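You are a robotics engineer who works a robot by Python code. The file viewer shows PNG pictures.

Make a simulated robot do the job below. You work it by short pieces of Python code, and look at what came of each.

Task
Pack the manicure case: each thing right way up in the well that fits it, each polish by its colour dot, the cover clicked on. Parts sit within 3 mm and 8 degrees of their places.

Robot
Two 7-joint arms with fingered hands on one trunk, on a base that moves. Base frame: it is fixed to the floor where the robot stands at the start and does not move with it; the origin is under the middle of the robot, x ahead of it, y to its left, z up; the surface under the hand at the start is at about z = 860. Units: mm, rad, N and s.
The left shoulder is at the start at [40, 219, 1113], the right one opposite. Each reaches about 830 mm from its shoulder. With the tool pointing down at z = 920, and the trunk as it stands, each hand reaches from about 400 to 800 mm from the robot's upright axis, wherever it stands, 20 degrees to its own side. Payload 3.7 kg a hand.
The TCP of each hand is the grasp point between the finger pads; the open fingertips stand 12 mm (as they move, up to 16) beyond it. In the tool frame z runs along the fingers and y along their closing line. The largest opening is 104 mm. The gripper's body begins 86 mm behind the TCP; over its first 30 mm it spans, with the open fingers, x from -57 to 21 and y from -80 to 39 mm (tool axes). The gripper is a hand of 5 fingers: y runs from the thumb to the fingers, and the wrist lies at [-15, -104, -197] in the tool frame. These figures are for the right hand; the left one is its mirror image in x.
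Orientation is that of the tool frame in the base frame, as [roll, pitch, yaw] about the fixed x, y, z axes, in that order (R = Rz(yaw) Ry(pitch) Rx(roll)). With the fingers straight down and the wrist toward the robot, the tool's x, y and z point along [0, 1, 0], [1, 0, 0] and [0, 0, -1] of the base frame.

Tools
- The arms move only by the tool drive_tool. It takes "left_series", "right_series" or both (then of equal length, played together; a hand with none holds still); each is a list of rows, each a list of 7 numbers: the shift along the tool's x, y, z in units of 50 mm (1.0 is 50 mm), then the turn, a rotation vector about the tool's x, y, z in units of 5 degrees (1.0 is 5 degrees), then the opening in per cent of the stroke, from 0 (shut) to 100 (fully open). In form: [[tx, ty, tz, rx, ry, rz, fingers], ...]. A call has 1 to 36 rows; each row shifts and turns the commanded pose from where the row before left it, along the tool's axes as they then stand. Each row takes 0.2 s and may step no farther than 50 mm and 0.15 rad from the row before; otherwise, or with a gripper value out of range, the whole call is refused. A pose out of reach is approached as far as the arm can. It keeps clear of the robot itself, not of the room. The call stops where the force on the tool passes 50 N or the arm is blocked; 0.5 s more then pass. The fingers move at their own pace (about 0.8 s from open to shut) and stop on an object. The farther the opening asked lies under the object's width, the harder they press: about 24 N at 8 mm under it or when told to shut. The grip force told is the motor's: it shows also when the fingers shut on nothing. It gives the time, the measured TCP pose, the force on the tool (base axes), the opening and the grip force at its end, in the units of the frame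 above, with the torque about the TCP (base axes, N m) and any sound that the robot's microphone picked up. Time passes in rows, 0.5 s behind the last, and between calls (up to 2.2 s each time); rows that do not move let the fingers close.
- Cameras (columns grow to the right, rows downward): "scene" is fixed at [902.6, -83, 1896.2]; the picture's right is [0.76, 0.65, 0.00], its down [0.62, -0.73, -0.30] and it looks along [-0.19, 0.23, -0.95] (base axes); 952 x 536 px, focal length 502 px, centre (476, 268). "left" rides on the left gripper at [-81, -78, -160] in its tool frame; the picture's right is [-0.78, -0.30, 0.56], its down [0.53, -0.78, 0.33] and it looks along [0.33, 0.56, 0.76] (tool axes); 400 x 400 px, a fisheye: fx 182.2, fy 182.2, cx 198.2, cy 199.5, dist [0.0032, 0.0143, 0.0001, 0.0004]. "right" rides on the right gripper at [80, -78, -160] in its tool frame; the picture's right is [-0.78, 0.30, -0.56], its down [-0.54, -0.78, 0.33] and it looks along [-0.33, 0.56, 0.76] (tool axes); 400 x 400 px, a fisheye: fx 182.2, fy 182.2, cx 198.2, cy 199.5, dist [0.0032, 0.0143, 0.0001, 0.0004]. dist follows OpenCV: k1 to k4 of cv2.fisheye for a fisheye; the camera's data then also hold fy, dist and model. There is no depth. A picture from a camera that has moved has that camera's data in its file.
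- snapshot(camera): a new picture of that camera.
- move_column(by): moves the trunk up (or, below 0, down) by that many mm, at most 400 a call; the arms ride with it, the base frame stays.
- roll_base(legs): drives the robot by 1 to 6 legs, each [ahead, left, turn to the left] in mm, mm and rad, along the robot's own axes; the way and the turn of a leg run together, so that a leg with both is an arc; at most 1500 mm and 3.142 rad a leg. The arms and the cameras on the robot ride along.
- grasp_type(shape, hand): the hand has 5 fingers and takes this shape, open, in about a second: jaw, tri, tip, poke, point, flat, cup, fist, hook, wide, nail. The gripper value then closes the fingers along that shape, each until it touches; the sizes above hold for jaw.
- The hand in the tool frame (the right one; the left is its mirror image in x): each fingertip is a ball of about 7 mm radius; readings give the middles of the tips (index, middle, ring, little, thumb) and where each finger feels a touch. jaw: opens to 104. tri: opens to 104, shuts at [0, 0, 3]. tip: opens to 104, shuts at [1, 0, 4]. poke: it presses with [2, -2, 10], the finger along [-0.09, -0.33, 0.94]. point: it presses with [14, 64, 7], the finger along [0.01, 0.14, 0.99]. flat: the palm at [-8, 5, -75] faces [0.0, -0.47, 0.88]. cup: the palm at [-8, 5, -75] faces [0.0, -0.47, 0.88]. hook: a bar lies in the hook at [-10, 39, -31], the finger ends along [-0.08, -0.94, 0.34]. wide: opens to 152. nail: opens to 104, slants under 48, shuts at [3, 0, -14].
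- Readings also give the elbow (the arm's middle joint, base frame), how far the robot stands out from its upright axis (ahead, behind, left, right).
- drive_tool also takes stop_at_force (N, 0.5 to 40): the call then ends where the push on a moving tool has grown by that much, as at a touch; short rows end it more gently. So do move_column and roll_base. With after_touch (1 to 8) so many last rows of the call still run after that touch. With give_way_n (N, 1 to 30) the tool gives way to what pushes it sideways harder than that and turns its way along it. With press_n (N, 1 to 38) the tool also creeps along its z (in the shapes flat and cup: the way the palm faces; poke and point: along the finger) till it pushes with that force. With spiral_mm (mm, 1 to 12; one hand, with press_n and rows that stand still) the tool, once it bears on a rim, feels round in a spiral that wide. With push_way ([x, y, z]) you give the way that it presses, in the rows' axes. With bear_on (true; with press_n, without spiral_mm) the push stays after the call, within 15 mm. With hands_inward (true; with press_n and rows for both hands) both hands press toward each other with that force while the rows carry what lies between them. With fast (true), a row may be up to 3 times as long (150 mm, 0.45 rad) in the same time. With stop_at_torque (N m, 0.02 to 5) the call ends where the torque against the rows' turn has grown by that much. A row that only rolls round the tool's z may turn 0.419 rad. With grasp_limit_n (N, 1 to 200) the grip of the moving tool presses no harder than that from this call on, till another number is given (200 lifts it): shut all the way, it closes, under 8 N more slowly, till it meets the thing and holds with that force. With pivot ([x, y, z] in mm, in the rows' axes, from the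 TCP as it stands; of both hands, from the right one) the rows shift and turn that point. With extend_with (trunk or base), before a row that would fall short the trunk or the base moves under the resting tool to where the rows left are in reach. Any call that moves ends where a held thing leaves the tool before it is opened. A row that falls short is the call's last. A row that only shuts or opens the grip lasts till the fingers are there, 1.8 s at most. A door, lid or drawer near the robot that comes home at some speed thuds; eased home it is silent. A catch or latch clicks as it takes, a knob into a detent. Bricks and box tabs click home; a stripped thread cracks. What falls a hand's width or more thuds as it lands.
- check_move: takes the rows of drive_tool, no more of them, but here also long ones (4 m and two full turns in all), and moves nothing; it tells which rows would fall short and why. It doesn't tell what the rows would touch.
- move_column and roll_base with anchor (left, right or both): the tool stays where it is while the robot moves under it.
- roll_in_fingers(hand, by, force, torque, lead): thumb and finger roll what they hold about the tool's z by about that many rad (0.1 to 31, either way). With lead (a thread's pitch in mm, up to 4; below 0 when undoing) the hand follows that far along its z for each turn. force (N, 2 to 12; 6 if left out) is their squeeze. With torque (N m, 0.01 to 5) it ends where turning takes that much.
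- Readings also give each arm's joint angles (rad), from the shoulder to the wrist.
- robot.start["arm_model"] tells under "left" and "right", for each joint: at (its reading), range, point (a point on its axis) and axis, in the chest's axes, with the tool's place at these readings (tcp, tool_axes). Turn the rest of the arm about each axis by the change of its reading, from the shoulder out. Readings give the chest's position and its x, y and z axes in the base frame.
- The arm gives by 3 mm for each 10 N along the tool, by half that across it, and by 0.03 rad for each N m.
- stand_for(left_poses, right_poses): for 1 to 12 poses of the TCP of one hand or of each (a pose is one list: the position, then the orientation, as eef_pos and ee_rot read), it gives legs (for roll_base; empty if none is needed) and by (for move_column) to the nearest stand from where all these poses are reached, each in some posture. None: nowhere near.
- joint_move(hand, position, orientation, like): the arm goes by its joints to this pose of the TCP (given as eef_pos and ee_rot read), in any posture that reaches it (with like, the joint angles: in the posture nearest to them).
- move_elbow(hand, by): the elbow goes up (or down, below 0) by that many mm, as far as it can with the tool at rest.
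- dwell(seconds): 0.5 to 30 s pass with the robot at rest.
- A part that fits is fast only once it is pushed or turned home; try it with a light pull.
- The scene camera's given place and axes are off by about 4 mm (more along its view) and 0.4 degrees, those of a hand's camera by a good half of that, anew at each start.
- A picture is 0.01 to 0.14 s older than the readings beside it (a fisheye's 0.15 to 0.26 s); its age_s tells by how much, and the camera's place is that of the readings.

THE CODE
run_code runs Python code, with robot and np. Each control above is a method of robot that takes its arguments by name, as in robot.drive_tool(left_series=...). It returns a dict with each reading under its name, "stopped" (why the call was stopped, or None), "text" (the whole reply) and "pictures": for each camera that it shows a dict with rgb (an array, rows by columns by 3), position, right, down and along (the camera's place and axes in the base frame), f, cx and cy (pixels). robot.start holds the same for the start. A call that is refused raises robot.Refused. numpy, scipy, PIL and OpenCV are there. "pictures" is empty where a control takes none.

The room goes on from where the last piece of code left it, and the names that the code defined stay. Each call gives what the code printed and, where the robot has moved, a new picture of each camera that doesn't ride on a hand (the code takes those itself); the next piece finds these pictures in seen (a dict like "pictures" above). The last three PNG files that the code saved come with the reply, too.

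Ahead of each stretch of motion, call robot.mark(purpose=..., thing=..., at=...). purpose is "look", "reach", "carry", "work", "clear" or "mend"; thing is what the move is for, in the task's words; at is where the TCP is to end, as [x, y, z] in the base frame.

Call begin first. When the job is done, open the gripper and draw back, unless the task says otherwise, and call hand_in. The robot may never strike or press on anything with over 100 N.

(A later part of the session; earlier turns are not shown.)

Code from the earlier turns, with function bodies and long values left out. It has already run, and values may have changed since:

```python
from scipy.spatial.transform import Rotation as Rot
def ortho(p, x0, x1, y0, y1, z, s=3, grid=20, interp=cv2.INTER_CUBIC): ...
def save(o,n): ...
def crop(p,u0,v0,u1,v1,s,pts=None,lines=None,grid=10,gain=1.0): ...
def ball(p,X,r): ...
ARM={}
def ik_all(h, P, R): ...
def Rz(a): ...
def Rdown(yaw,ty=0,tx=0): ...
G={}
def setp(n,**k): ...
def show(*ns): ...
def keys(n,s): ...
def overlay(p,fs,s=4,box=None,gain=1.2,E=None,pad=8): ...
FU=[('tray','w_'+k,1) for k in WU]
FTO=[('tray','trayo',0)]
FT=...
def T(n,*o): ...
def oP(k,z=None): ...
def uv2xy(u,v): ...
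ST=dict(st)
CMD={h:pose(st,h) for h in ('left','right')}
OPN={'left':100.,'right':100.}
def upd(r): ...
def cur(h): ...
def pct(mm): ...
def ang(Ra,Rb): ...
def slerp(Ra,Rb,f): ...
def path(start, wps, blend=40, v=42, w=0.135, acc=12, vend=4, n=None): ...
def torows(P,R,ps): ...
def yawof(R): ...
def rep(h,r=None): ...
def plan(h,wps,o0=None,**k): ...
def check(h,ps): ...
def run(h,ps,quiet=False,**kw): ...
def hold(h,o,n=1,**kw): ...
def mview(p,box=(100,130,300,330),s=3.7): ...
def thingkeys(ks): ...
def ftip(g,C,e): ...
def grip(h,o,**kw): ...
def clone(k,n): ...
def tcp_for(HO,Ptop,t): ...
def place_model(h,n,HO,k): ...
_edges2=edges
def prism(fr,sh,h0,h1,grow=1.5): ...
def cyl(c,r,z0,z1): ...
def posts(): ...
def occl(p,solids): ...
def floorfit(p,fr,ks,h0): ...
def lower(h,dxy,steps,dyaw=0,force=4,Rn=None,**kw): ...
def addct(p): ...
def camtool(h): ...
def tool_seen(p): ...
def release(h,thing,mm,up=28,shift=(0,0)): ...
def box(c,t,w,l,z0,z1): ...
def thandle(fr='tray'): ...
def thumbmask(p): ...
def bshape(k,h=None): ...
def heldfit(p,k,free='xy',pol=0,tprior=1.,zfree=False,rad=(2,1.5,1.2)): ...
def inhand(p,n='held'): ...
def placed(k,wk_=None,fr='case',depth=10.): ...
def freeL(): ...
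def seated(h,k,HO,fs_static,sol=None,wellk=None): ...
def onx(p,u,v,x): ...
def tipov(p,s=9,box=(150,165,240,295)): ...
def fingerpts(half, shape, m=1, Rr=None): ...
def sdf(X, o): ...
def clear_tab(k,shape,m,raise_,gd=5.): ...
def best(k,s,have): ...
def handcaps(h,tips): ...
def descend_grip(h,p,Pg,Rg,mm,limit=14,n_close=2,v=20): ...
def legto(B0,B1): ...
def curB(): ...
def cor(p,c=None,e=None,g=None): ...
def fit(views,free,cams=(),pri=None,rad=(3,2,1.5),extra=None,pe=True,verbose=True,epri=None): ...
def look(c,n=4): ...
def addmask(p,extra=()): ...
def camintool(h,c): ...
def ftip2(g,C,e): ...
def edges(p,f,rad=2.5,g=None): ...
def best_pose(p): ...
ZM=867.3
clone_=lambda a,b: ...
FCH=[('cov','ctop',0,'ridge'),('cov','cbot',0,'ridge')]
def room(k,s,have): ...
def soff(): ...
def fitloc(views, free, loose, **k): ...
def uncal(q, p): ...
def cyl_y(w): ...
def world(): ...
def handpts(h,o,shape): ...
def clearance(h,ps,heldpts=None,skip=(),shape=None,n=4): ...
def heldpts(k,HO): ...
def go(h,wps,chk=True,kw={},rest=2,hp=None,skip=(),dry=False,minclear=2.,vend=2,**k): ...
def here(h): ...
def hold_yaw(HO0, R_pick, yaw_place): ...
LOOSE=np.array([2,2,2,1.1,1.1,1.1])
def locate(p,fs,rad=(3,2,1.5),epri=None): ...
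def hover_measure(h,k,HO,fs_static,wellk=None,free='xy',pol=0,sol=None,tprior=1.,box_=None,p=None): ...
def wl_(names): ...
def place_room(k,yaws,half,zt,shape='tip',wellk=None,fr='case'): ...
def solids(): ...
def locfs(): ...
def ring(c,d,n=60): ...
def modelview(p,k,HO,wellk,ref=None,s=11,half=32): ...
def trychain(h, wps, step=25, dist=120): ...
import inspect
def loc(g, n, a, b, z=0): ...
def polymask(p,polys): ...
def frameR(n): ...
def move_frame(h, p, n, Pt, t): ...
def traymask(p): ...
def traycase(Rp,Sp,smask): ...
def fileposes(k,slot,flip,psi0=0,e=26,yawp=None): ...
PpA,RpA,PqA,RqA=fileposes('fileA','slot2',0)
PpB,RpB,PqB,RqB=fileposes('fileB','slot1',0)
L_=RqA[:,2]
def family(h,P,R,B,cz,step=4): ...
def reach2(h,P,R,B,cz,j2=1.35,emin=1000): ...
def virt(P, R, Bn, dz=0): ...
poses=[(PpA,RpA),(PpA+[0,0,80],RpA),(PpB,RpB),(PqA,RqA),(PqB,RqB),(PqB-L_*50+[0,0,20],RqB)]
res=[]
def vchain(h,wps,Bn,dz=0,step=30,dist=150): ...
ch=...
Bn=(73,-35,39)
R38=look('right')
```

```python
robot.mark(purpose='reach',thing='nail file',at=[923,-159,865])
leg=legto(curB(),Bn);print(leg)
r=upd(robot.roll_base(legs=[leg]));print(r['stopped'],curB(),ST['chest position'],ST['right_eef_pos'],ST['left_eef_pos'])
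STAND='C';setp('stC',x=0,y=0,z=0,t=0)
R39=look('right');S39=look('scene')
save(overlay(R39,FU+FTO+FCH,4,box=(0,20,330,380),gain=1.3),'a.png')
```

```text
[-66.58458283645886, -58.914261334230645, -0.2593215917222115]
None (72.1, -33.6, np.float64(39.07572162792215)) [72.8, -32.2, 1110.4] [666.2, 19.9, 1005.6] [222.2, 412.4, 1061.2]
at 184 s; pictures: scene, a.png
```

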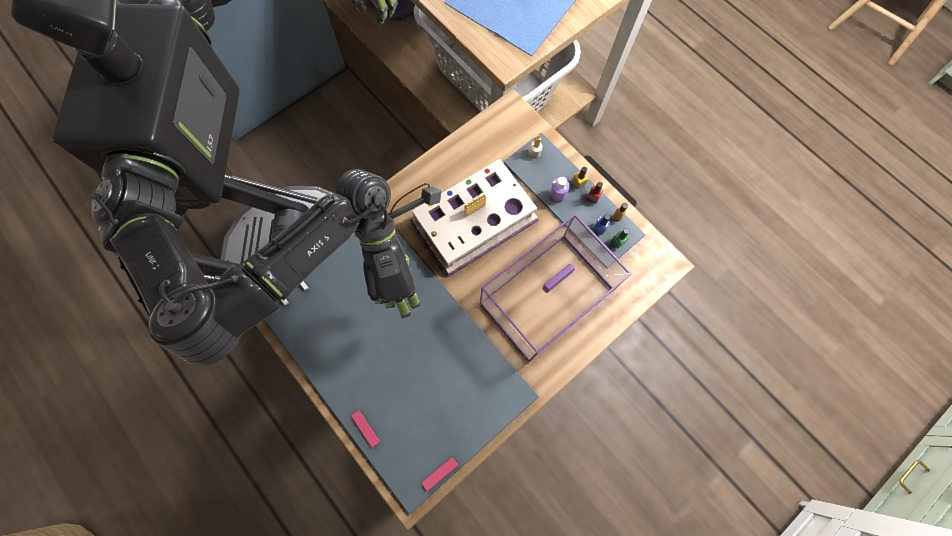

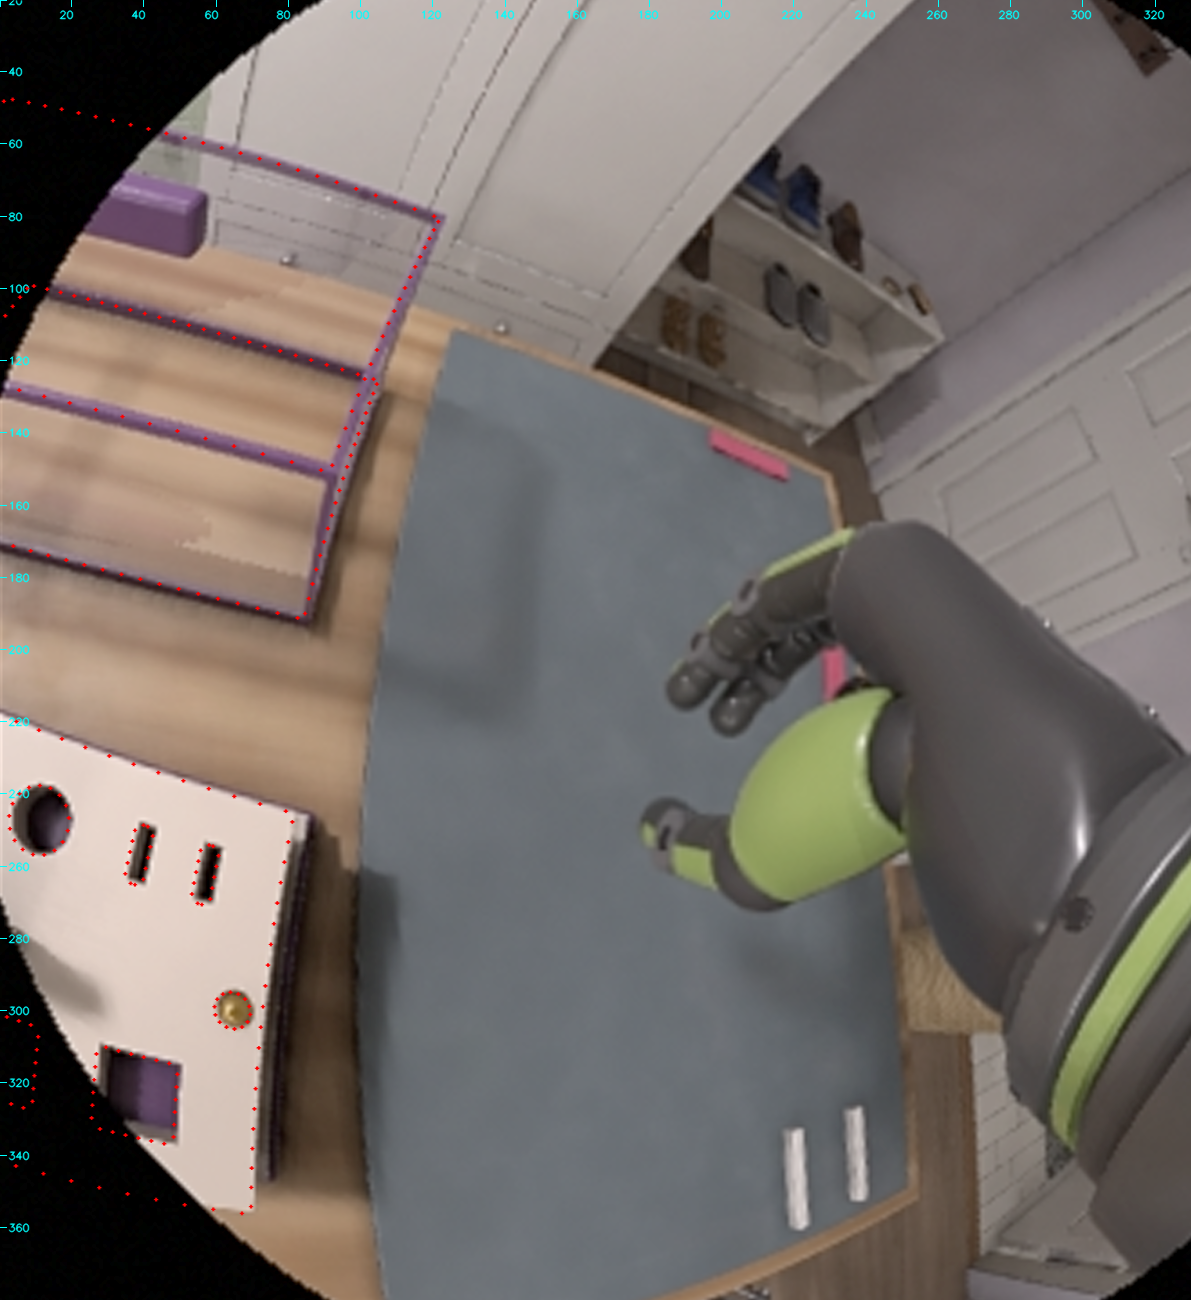

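```python
S39['mask']=polymask(S39,[[(385,183),(442,183),(442,207),(385,222)],[(462,193),(488,190),(488,208),(466,218)]])
fit([(S39,FU+FTO),(S39,FCH),(R39,FU+FTO+FCH),(R38,FU+FTO+FCH)],keys('tray','xyzt')+keys('cov','xyt')+keys('stC','xyzt'),pri={'tray.z':(924,.7),'stC.z':(0,1),'stC.t':(0,3)},rad=(2,1.5));show('tray','cov','stC');print(R39['e'].round(1))
eA=26
Pa=np.r_[oP('fileA')[:2],905]+RpA[:,0]*(eA-2)
r=go('right',[(np.array([800,-85,985.]),Rdown(-20)),(Pa,RpA)],blend=60)
r=upd(robot.grasp_type(shape='nail',hand='right'));OPN['right']=100.;print(ST['right_fingertips'],ST['right_opening'])
R40=look('right');S40=look('scene')
save(overlay(R40,[FT['fileA'],FT['fileB']],6,box=(110,140,300,330),gain=1.3),'a.png')
save(overlay(S39,[FT['fileA'],FT['fileB']],9,box=(340,400,470,500),gain=1.3),'b.png')
```

```text
fit [('scene', 279, 0.28), ('scene', 156, 0.76), ('right', 200, 0.36), ('right', 402, 0.35)]
tray x=632.0(0.1) y=257.7(0.1) z=924.3(0.2) t=163.7(0.1) sa=0.0(0.2) sb=0.0(0.3)
cov x=862.1(0.2) y=224.3(0.2) z=986.0(0.3) t=-10.8(0.1)
stC x=-0.2(0.8) y=1.2(0.8) z=0.6(0.6) t=-0.9(1.6)
[-0.7  0.5 -0.4  0.2 -0.1 -0.2]
rows 14 clearance [('table', (26.7, 11)), ('tray', (120.5, 0)), ('cover', (120.6, 0)), ('post1', (136.8, 0)), ('post7', (145.0, 0)), ('case', (146.2, 0))]
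right t=187.6 P [ 923.2 -162.9  905.2] yaw -11.3 err [ 0.  -0.9  0.8] [ 0.01  0.03 -0.2 ] F [0.6, -0.4, -1.1] open 28.5 grip 0.0 | stopped: None
    left_mean force: [0.19, 0.21, -0.1]
    right_mean force: [0.02, 0.39, -0.05]
    right joints allow a turn about the tool's z of: [0.698, -0.698]
[[0.9, 58.2, 2.6], [-9.2, -4.6, -43.8], [-24.4, -6.7, -56.1], [-36.2, -7.4, -62.0], [-0.4, -58.2, 1.5]] 97.6
at 189 s; pictures: scene, a.png, b.png
```

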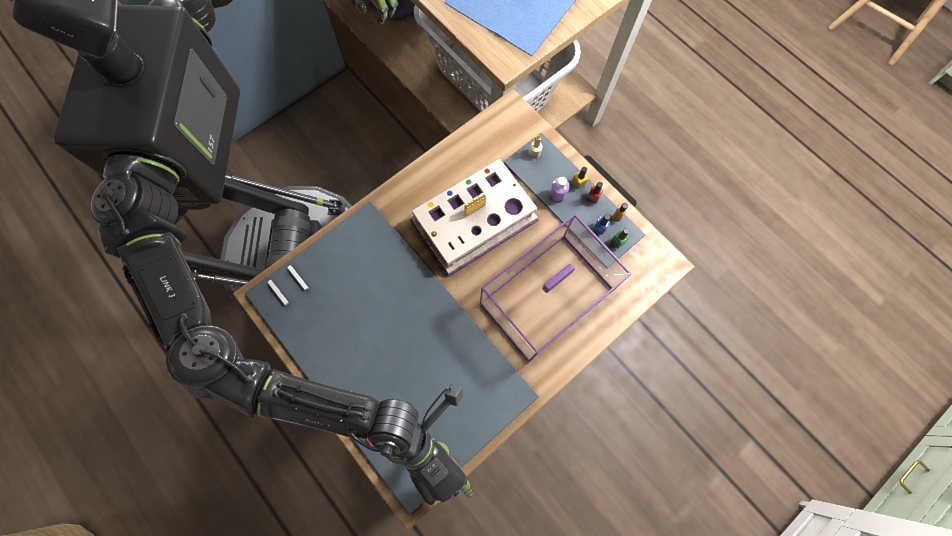

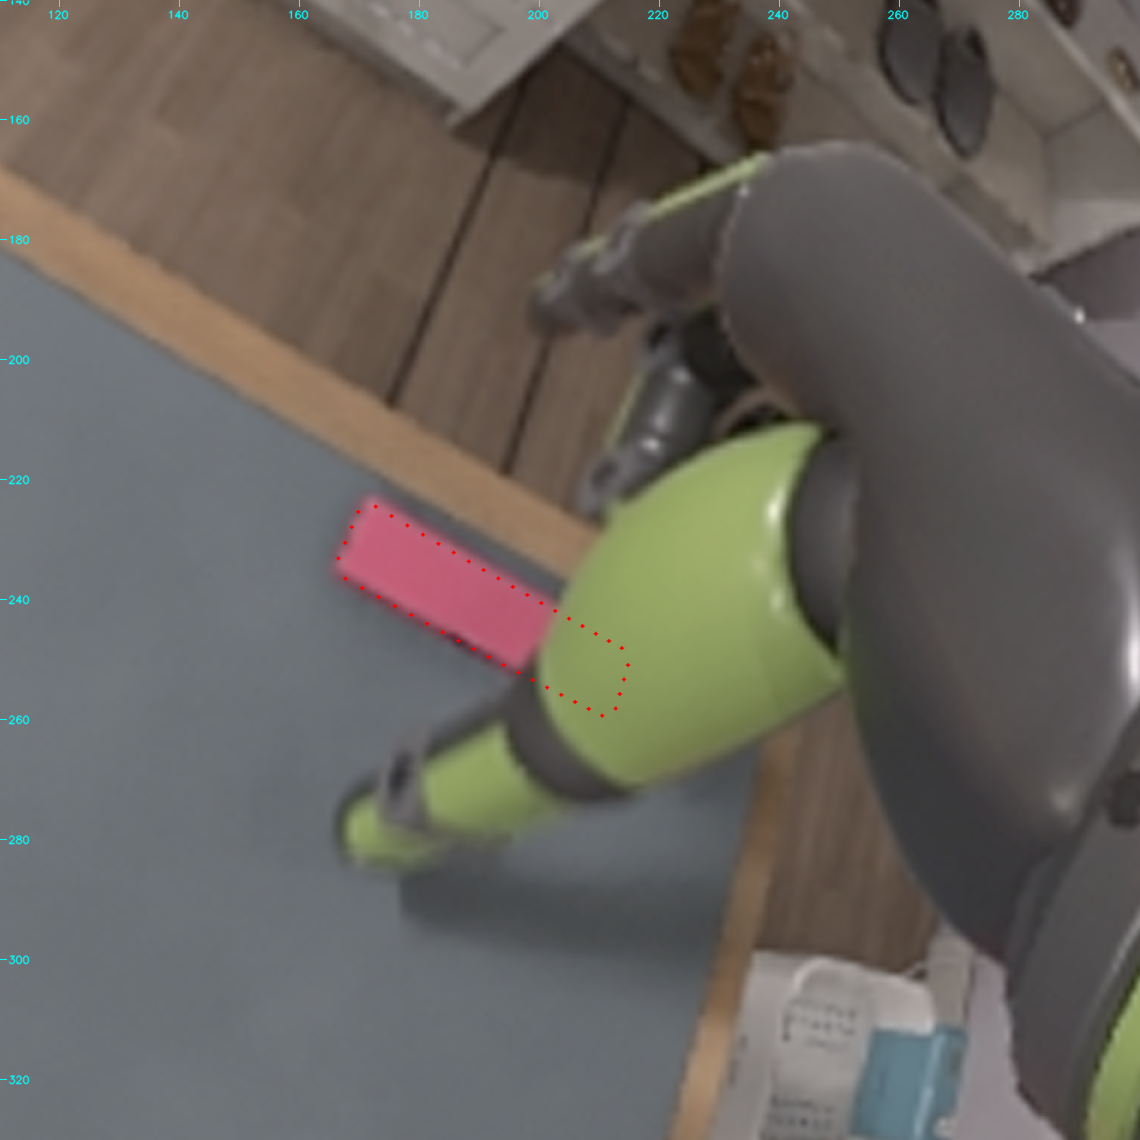

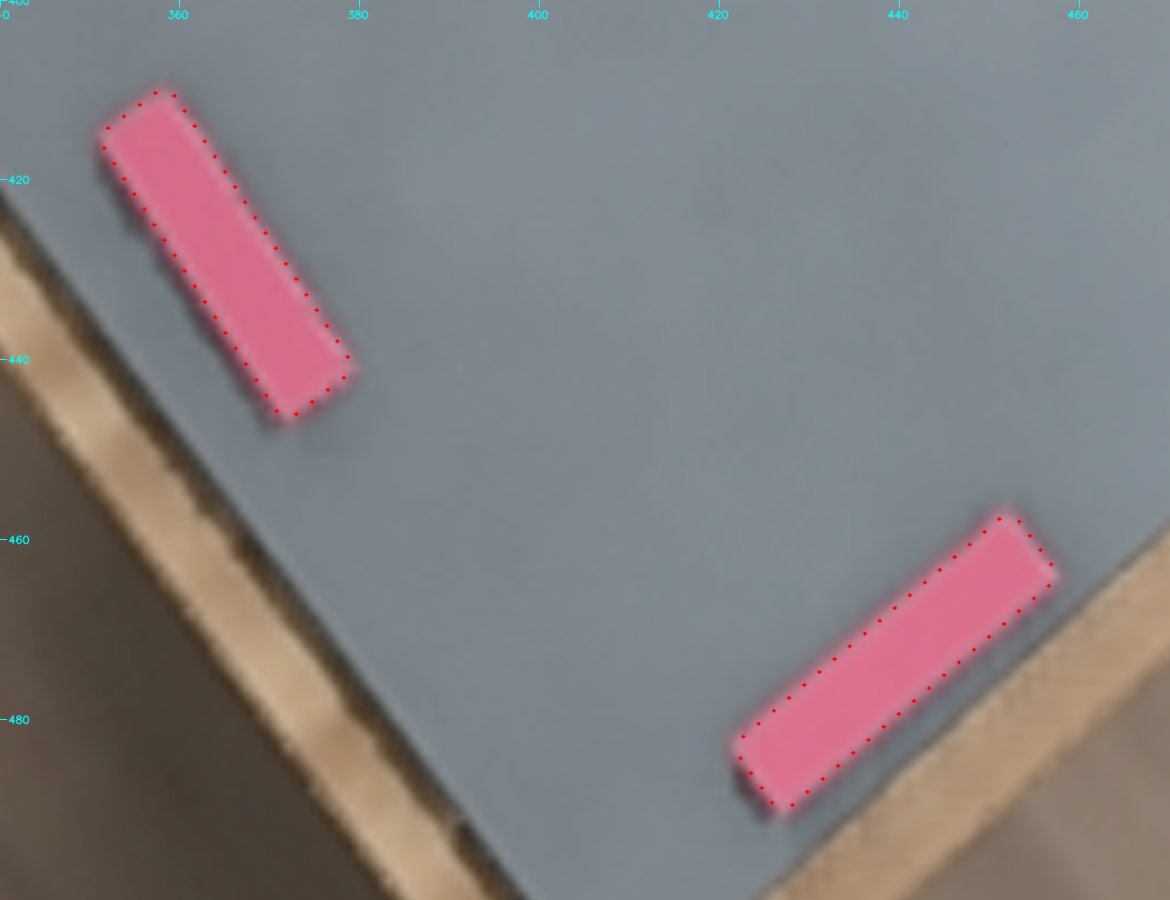

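```python
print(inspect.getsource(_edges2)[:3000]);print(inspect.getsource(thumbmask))
R40['mask']=R40['mask']|polymask(R40,[[(199,253),(203,236),(212,222),(250,208),(250,280),(192,275),(190,258)]])
fit([(S39,[FT['fileA']]),(R40,[FT['fileA']])],keys('fileA','xyzt')+['s_fileA.w','s_fileA.l'],pri={'fileA.z':(871.7,.7)},rad=(2,1.5),epri=LOOSE);show('fileA','s_fileA');print(R40['e'].round(1),tool_seen(R40)[0],here('right')[0])
o1=ortho(cor(R40),880,970,-210,-110,ZM,9,grid=10);o2=ortho(cor(S39),880,970,-210,-110,ZM,9,grid=10);save(np.hstack([o1,o2]),'a.png')
```

```text
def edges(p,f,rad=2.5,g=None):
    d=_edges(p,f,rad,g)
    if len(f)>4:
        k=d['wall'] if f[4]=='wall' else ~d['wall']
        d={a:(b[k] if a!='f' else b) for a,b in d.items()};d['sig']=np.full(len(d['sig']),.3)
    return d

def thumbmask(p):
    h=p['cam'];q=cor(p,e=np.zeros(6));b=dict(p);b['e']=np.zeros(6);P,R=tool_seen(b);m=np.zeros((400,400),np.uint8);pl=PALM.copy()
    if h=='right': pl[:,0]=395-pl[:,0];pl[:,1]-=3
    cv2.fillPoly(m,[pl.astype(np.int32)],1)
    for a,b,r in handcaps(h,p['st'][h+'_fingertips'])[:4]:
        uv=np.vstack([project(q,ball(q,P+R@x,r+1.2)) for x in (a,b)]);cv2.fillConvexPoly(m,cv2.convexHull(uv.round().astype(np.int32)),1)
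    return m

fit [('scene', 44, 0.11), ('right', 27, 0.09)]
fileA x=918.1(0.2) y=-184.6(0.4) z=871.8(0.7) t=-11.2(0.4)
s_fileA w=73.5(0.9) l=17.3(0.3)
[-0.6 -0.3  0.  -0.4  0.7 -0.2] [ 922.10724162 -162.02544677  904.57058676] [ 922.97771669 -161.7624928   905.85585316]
at 189 s; pictures: a.png
```

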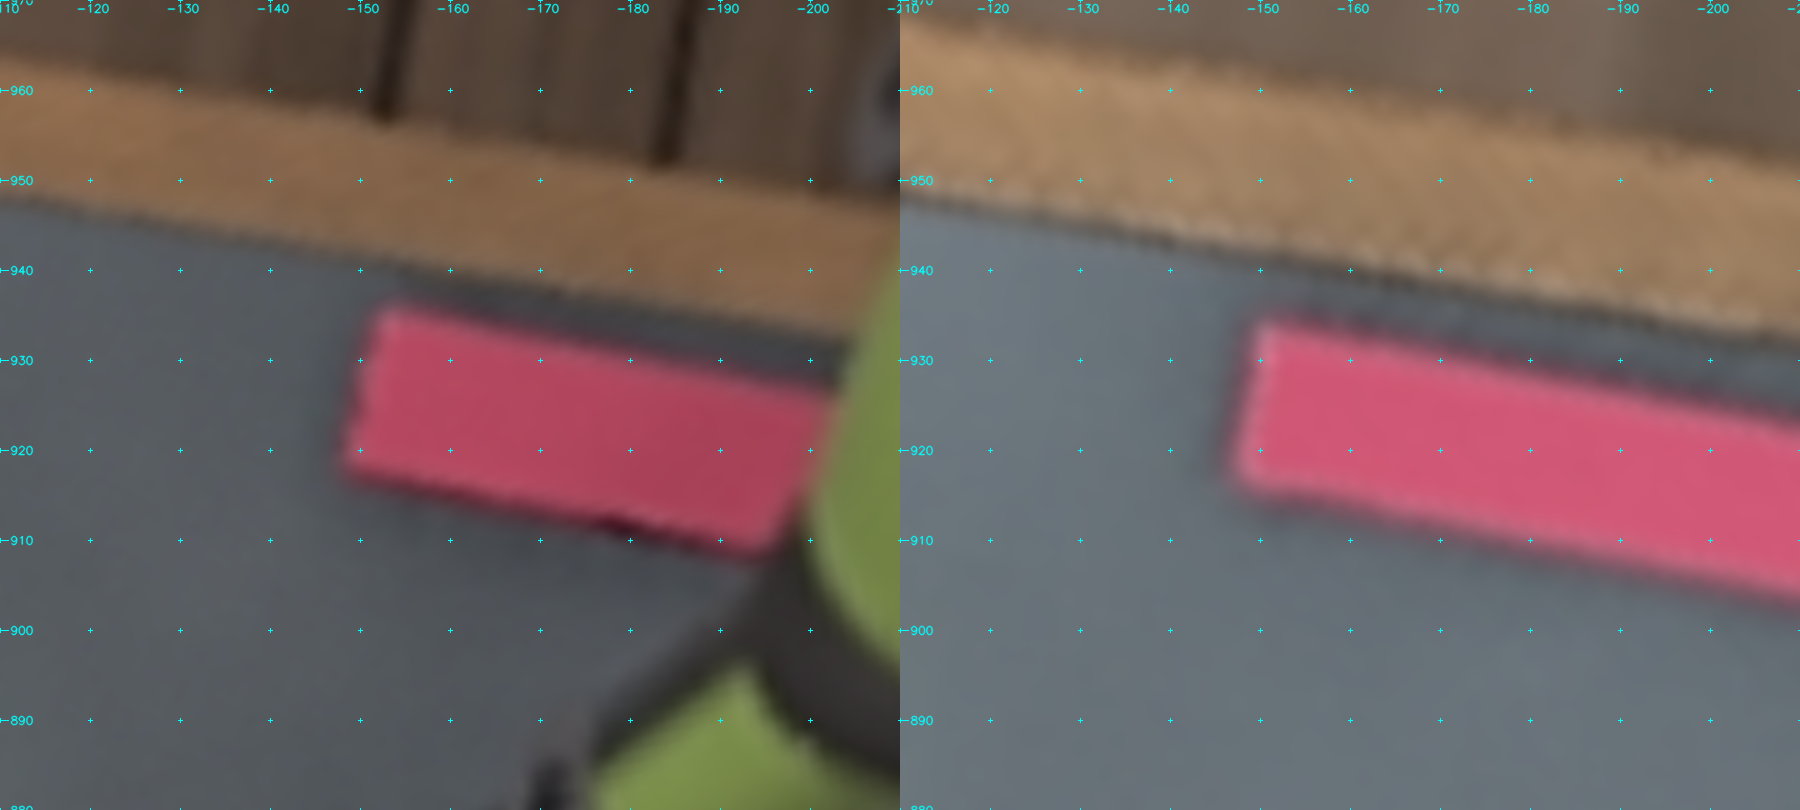

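```python
RpA=Rdown(G['fileA.t']);Pg=np.r_[oP('fileA')[:2],884]+RpA[:,0]*(eA-2.5)
Ps,Rs=best_pose(R40);CMD['right']=cur('right');P,R=CMD['right'];Q=P+(Pg-Ps);Rq=RpA@Rs.T@R
ps=[(P+(Q-P)*f,slerp(R,Rq,f),o) for f,o in((.2,75),(.5,50),(.8,pct(26)),(1,pct(26)),(1,pct(26)),(1,pct(26)))]
r=run('right',ps);print(ST['right_fingertips'])
R41=look('right')
save(overlay(R41,[FT['fileA']],11,box=(150,175,260,285),gain=1.5),'a.png')
```

```text
right t=192.4 P [ 924.  -161.   883.2] yaw -11.0 err [ 0.4  1.5 -1. ] [-0.02 -0.04  0.15] F [-0.2, -0.1, -0.2] open 29.3 grip 2.2 | stopped: None
    left_mean force: [-0.39, 0.19, 0.12]
    right_mean force: [0.01, -0.16, -0.23]
    right joints allow a turn about the tool's z of: [0.698, -0.698]
[[2.5, 21.1, -13.4], [-8.7, -4.9, -46.9], [-24.4, -6.7, -56.1], [-36.2, -7.4, -62.0], [1.7, -23.3, -15.6]]
at 192 s; pictures: scene, a.png
```

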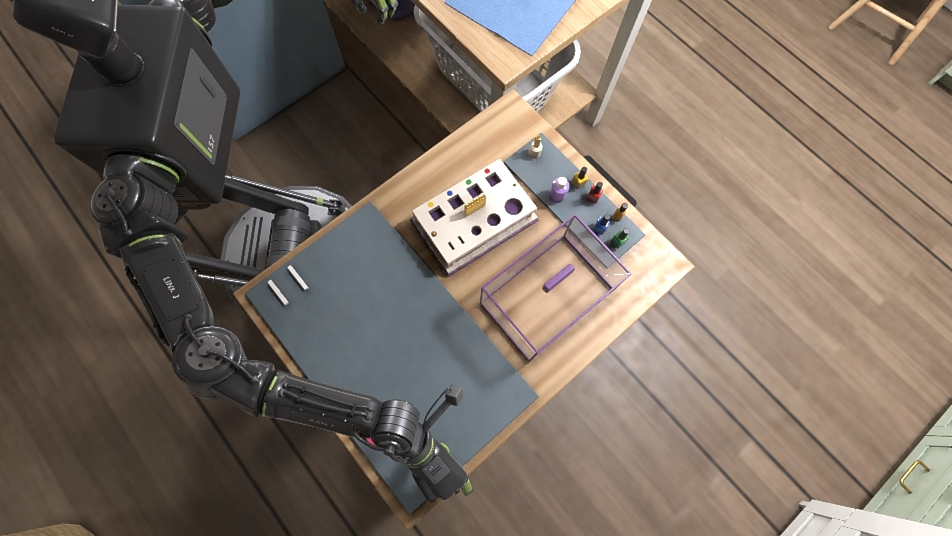

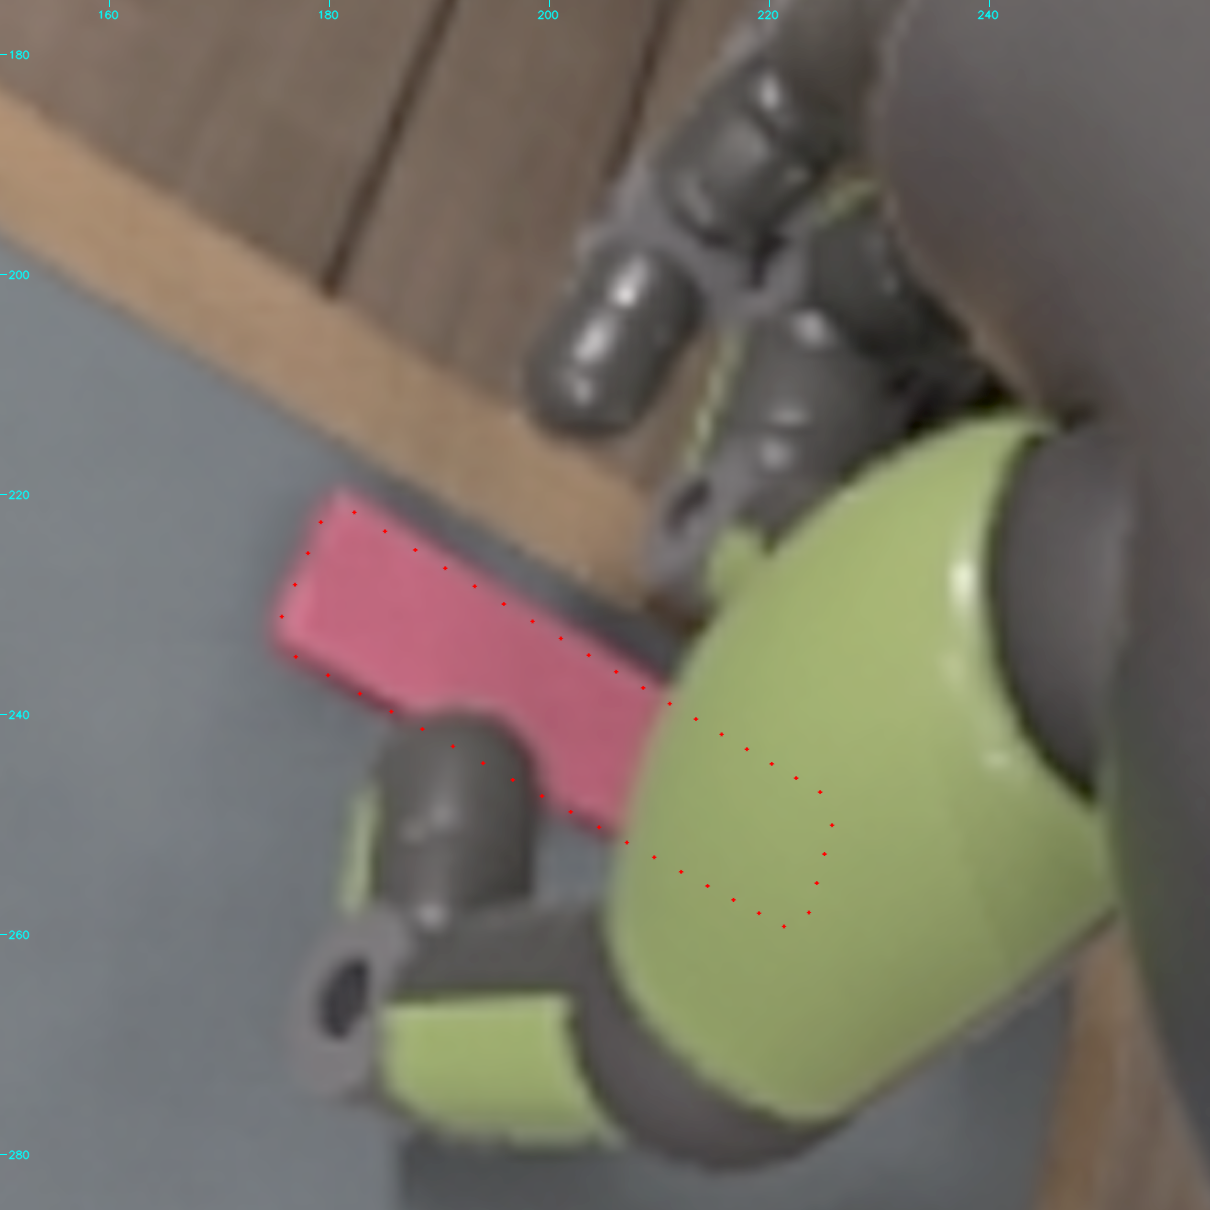

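```python
rr=robot.snapshot(camera='right');print([ (k,rr[k]) for k in rr if k in('right_fingertips','right_opening','right_gripper_force','clock')])
TH=[(205,258),(207,240),(216,226),(250,208),(250,285),(175,285),(182,245),(188,238),(197,238),(201,250)]
R41['mask']=R41['mask']|polymask(R41,[TH])
R41['e']=locate(R41,[FT['fileA']])['e'];print(R41['e'].round(1),tool_seen(R41)[0],here('right')[0]);print(inhand(R41,'fileA')[0].round(2),Rot.from_matrix(inhand(R41,'fileA')[1]).as_euler('xyz',degrees=True))
q=cor(R41);P,R=tool_seen(R41)
tp=np.array(ST['right_fingertips']);save(crop(q,160,185,240,275,13,pts=[P+R@tp[0],P+R@tp[4]],lines=[ball(q,P+R@tp[0],7),ball(q,P+R@tp[4],7)],gain=1.6),'a.png')
```

```text
[]
[-0.5 -0.3  0.  -0.5  0.6 -0.1] [ 922.75890349 -160.57235574  883.66926145] [ 923.77771669 -159.7624928   883.75585316]
[-24.5    0.06  11.8 ] [ 1.79882975e+02 -4.00900746e-02  9.01989593e+01]
at 192 s; pictures: a.png
```

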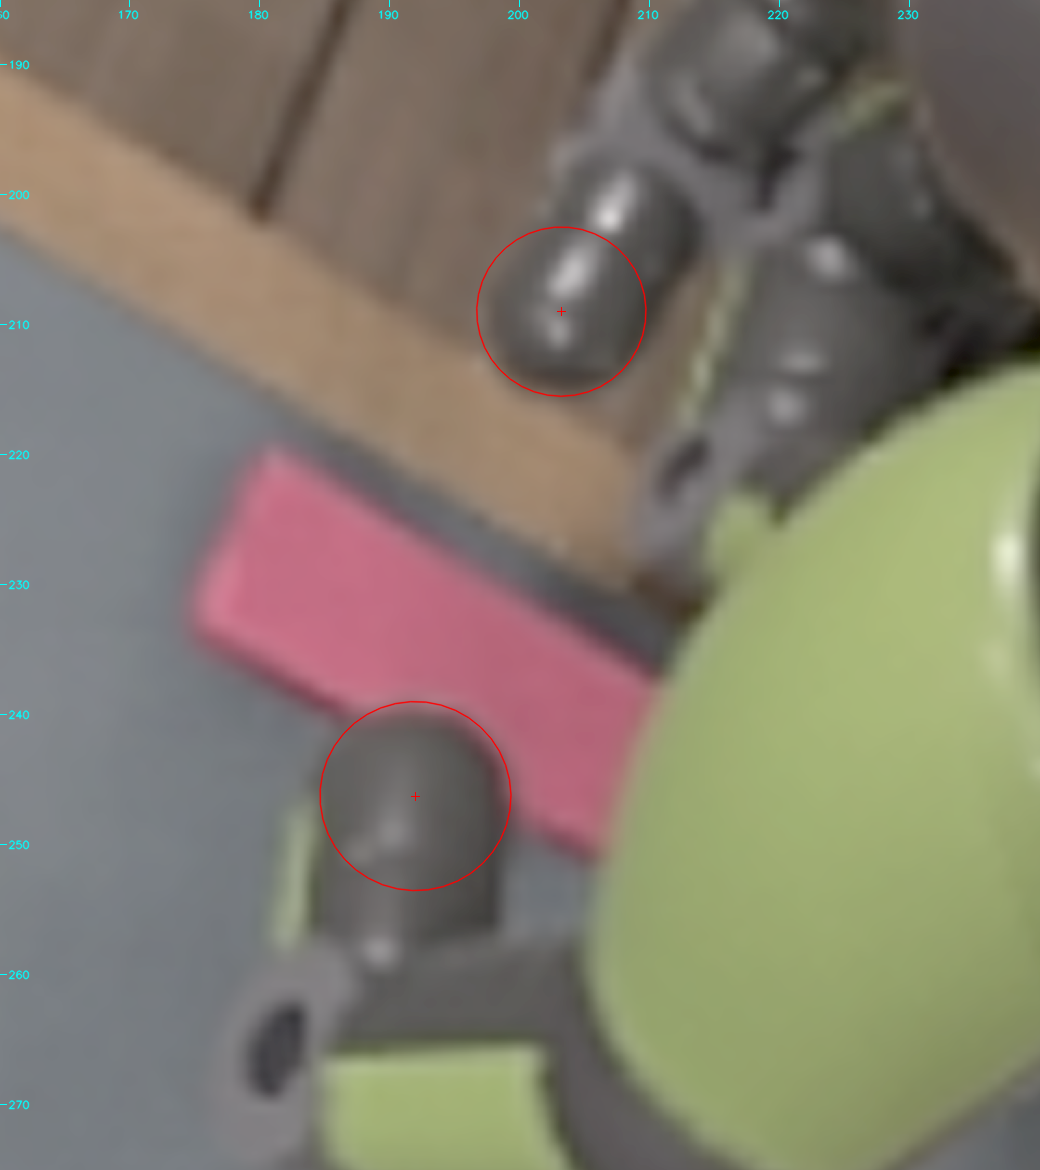

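```python
CMD['right']=cur('right');P,R=CMD['right'];Ps,Rs=tool_seen(R41)
Q=P+R@np.array([-0.5,0.6,0])+[0,0,865.5-Ps[2]]
ps=[(P+(Q-P)*f,R,pct(22.5)) for f in(.4,.8,1,1)]
r=run('right',ps);print(ST['right_fingertips'])
R42=look('right');R42['mask']=R42['mask']|polymask(R42,[TH])
R42['e']=locate(R42,[FT['fileA']])['e'];print(R42['e'].round(1),tool_seen(R42)[0],here('right')[0]);print(inhand(R42,'fileA')[0].round(2))
save(overlay(R42,[FT['fileA']],13,box=(160,185,240,275),gain=1.5),'a.png')
```

```text
right t=193.3 P [ 922.8 -161.5  865.4] yaw -11.0 err [-1.7  0.1  0.4] [0. 0. 0.] F [0.9, 1.2, 0.4] open 22.7 grip 0.1 | stopped: None
    right joints allow a turn about the tool's z of: [0.698, -0.698]
[[1.9, 17.6, -14.2], [-8.7, -4.9, -46.9], [-24.4, -6.7, -56.1], [-36.2, -7.4, -62.0], [2.0, -18.4, -15.9]]
[-0.2 -0.3  0.  -0.5  0.3 -0. ] [ 922.28619156 -160.81385577  866.18551398] [ 922.57771669 -160.2624928   865.95585316]
[-24.12   0.54  -5.73]
at 193 s; pictures: scene, a.png
```

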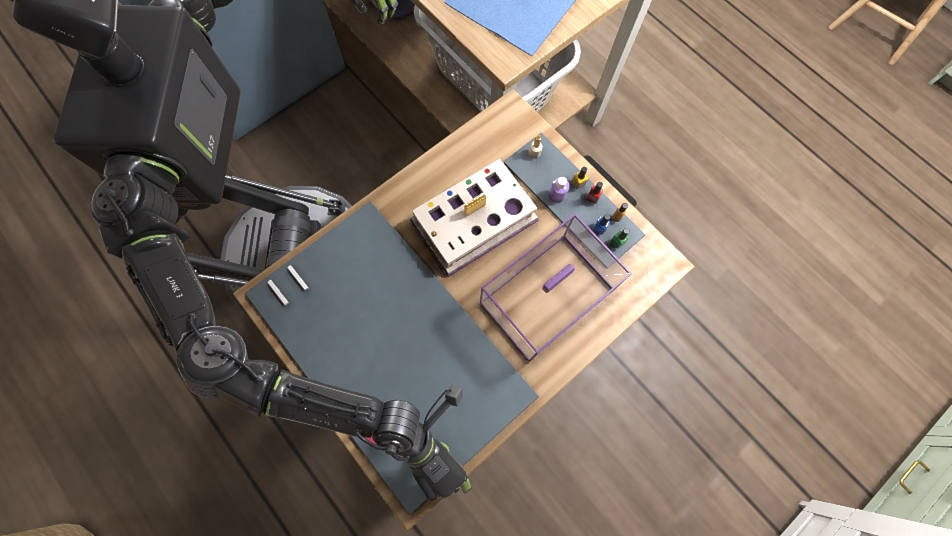

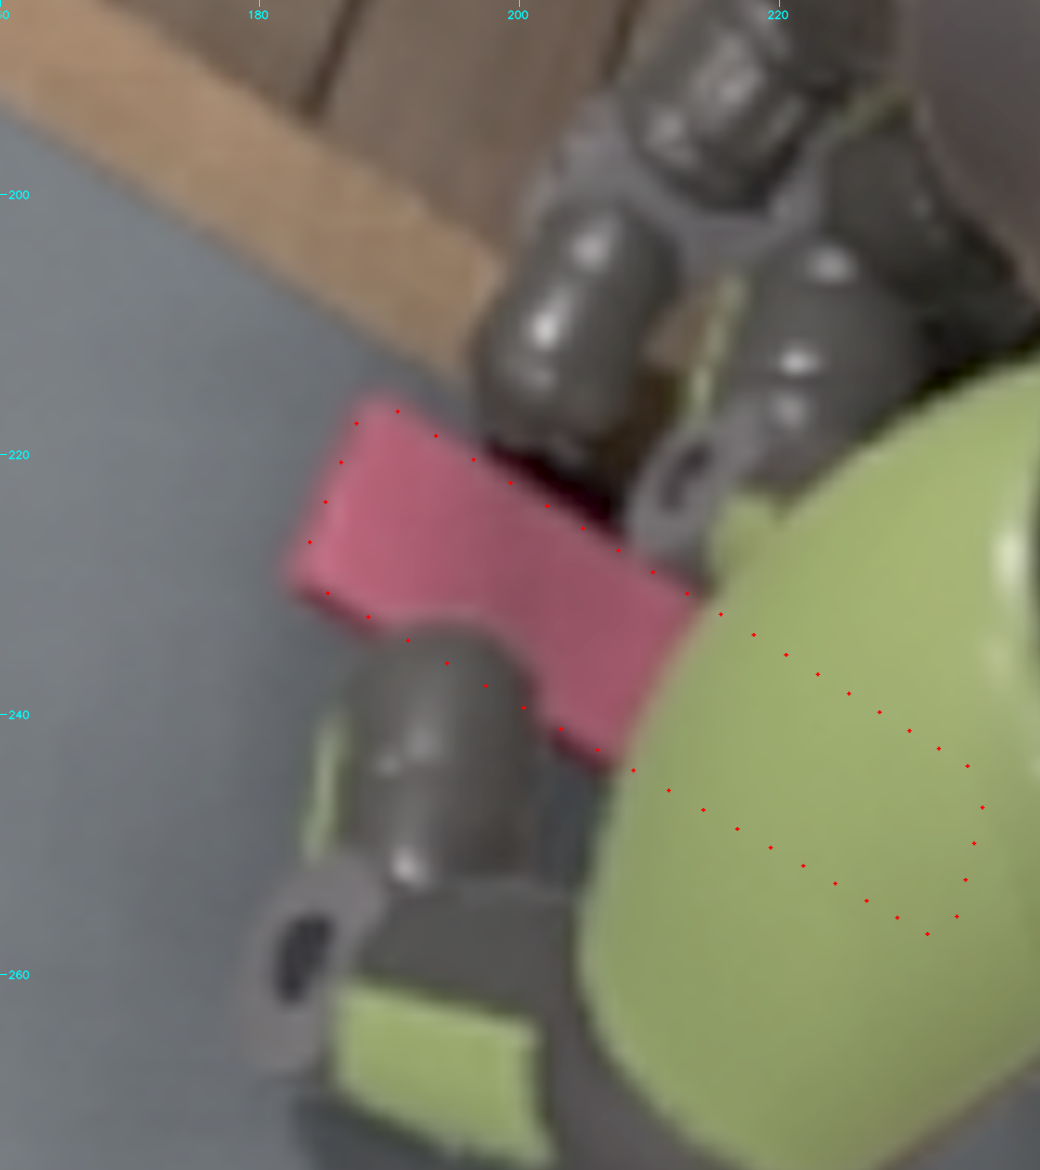

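```python
CMD['right']=cur('right');P,R=CMD['right'];Q=P+R@np.array([0,0.9,0]);o=OPN['right']
r=run('right',[(Q,R,o)]*6,press_n=3);print(ST['right_fingertips'],here('right')[0])
R43=look('right');save(overlay(R43,[FT['fileA']],13,box=(160,185,240,275),gain=1.5),'a.png')
```

```text
right t=194.9 P [ 925.3 -161.3  859.8] yaw -11.1 err [ 1.6  0.4 -5.6] [-0.02 -0.11 -0.11] F [0.3, -0.9, 2.8] open 22.9 grip 0.1 | stopped: None
    left_mean force: [-0.22, -0.04, 0.25]
    right_mean force: [0.12, -0.26, 1.16]
    right_touch: [[5.8, 14.8, -6.6], -, -, -, -]
    right joints allow a turn about the tool's z of: [0.524, -0.698]
[[1.9, 17.6, -14.2], [-8.7, -4.9, -46.9], [-24.4, -6.7, -56.1], [-36.2, -7.4, -62.0], [2.3, -18.9, -14.5]] [ 925.07771669 -160.0624928   860.35585316]
at 195 s; pictures: scene, a.png
```

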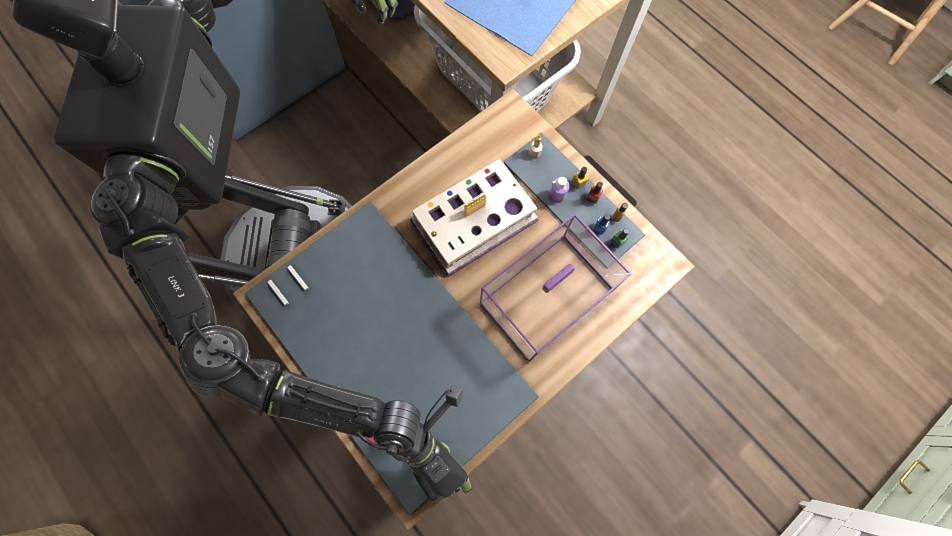

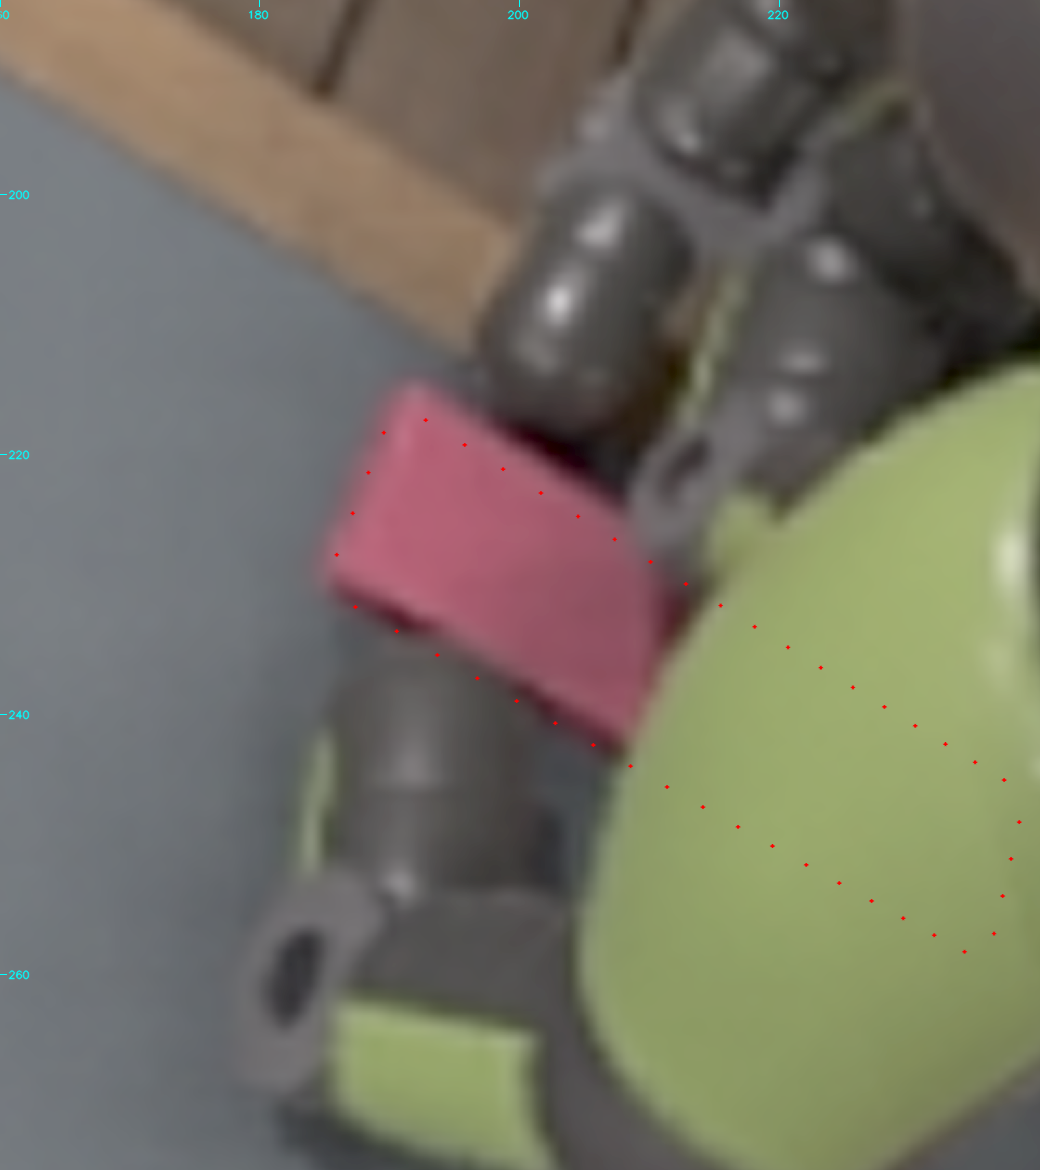

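```python
CMD['right']=cur('right');P,R=CMD['right']
r=run('right',[(P,R,0)]*3,press_n=3,grasp_limit_n=5);print(ST['right_fingertips'],here('right')[0])
R44=look('right');save(overlay(R44,[FT['fileA']],13,box=(160,185,240,275),gain=1.5),'a.png')
```

```text
right t=196.6 P [ 925.2 -161.2  859.9] yaw -11.1 err [-0.1  0.1  0.1] [0. 0. 0.] F [0.9, -0.7, 3.5] open 14.7 grip 5.0 | stopped: None
    left_mean force: [-0.05, -0.31, -0.21]
    right_mean force: [1.25, -1.12, 3.17]
    right_touch: [[2.3, 11.1, -8.9], -, -, -, [0.7, -8.5, -10.0]]
    right joints allow a turn about the tool's z of: [0.524, -0.698]
[[2.9, 13.6, -14.0], [-9.3, -3.4, -54.7], [-25.6, -6.5, -62.8], [-36.3, -6.9, -67.3], [3.0, -14.8, -16.4]] [ 924.97771669 -159.9624928   860.45585316]
at 197 s; pictures: scene, a.png
```

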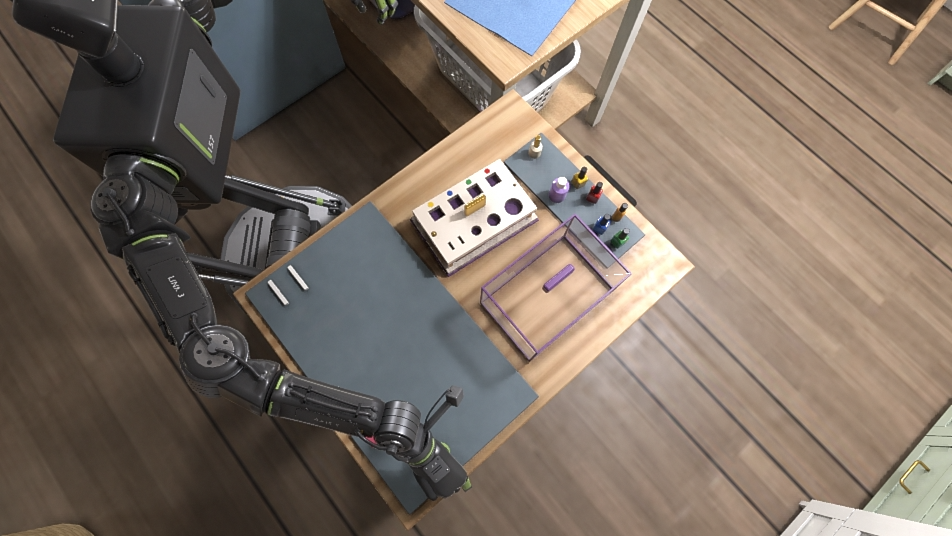

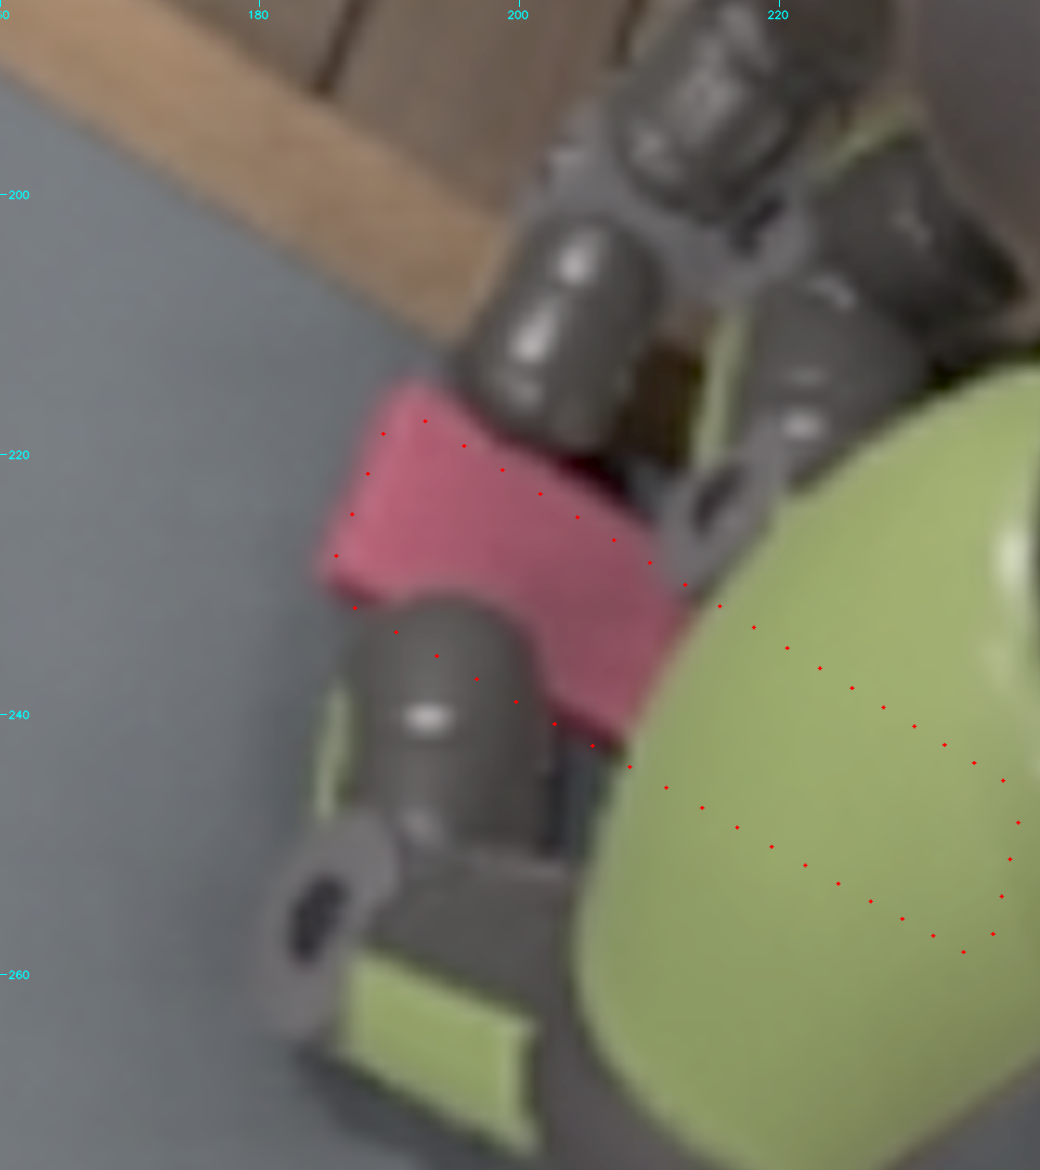

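```python
robot.mark(purpose='carry',thing='nail file',at=PqA.round(1).tolist())
CMD['right']=cur('right');P,R=CMD['right']
r=run('right',[(P+[0,0,z],R,0) for z in(5,13,21,29,32,32)]);print(ST['right_fingertips'],here('right')[0])
R45=look('right');S45=look('scene');save(np.hstack([crop(cor(R44),160,185,240,275,10,gain=1.5),crop(cor(R45),160,185,240,275,10,gain=1.5)]),'a.png');save(crop(cor(S45),390,430,490,520,9,gain=1.3),'b.png')
```

```text
right t=197.9 P [ 923.5 -160.9  891.8] yaw -11.0 err [-1.7  0.3 -0.1] [0.02 0.11 0.11] F [-0.3, -0.2, 0.1] open 13.4 grip 4.9 | stopped: None
    right_touch: [[1.6, 8.9, -9.7], -, -, -, [-0.3, -9.1, -9.0]]
    right joints allow a turn about the tool's z of: [0.698, -0.698]
[[2.9, 13.6, -14.0], [-9.4, -2.8, -57.8], [-24.6, -4.7, -63.9], [-36.2, -7.0, -68.9], [2.9, -15.3, -15.0]] [ 923.27771669 -159.6624928   892.35585316]
at 198 s; pictures: scene, a.png, b.png
```

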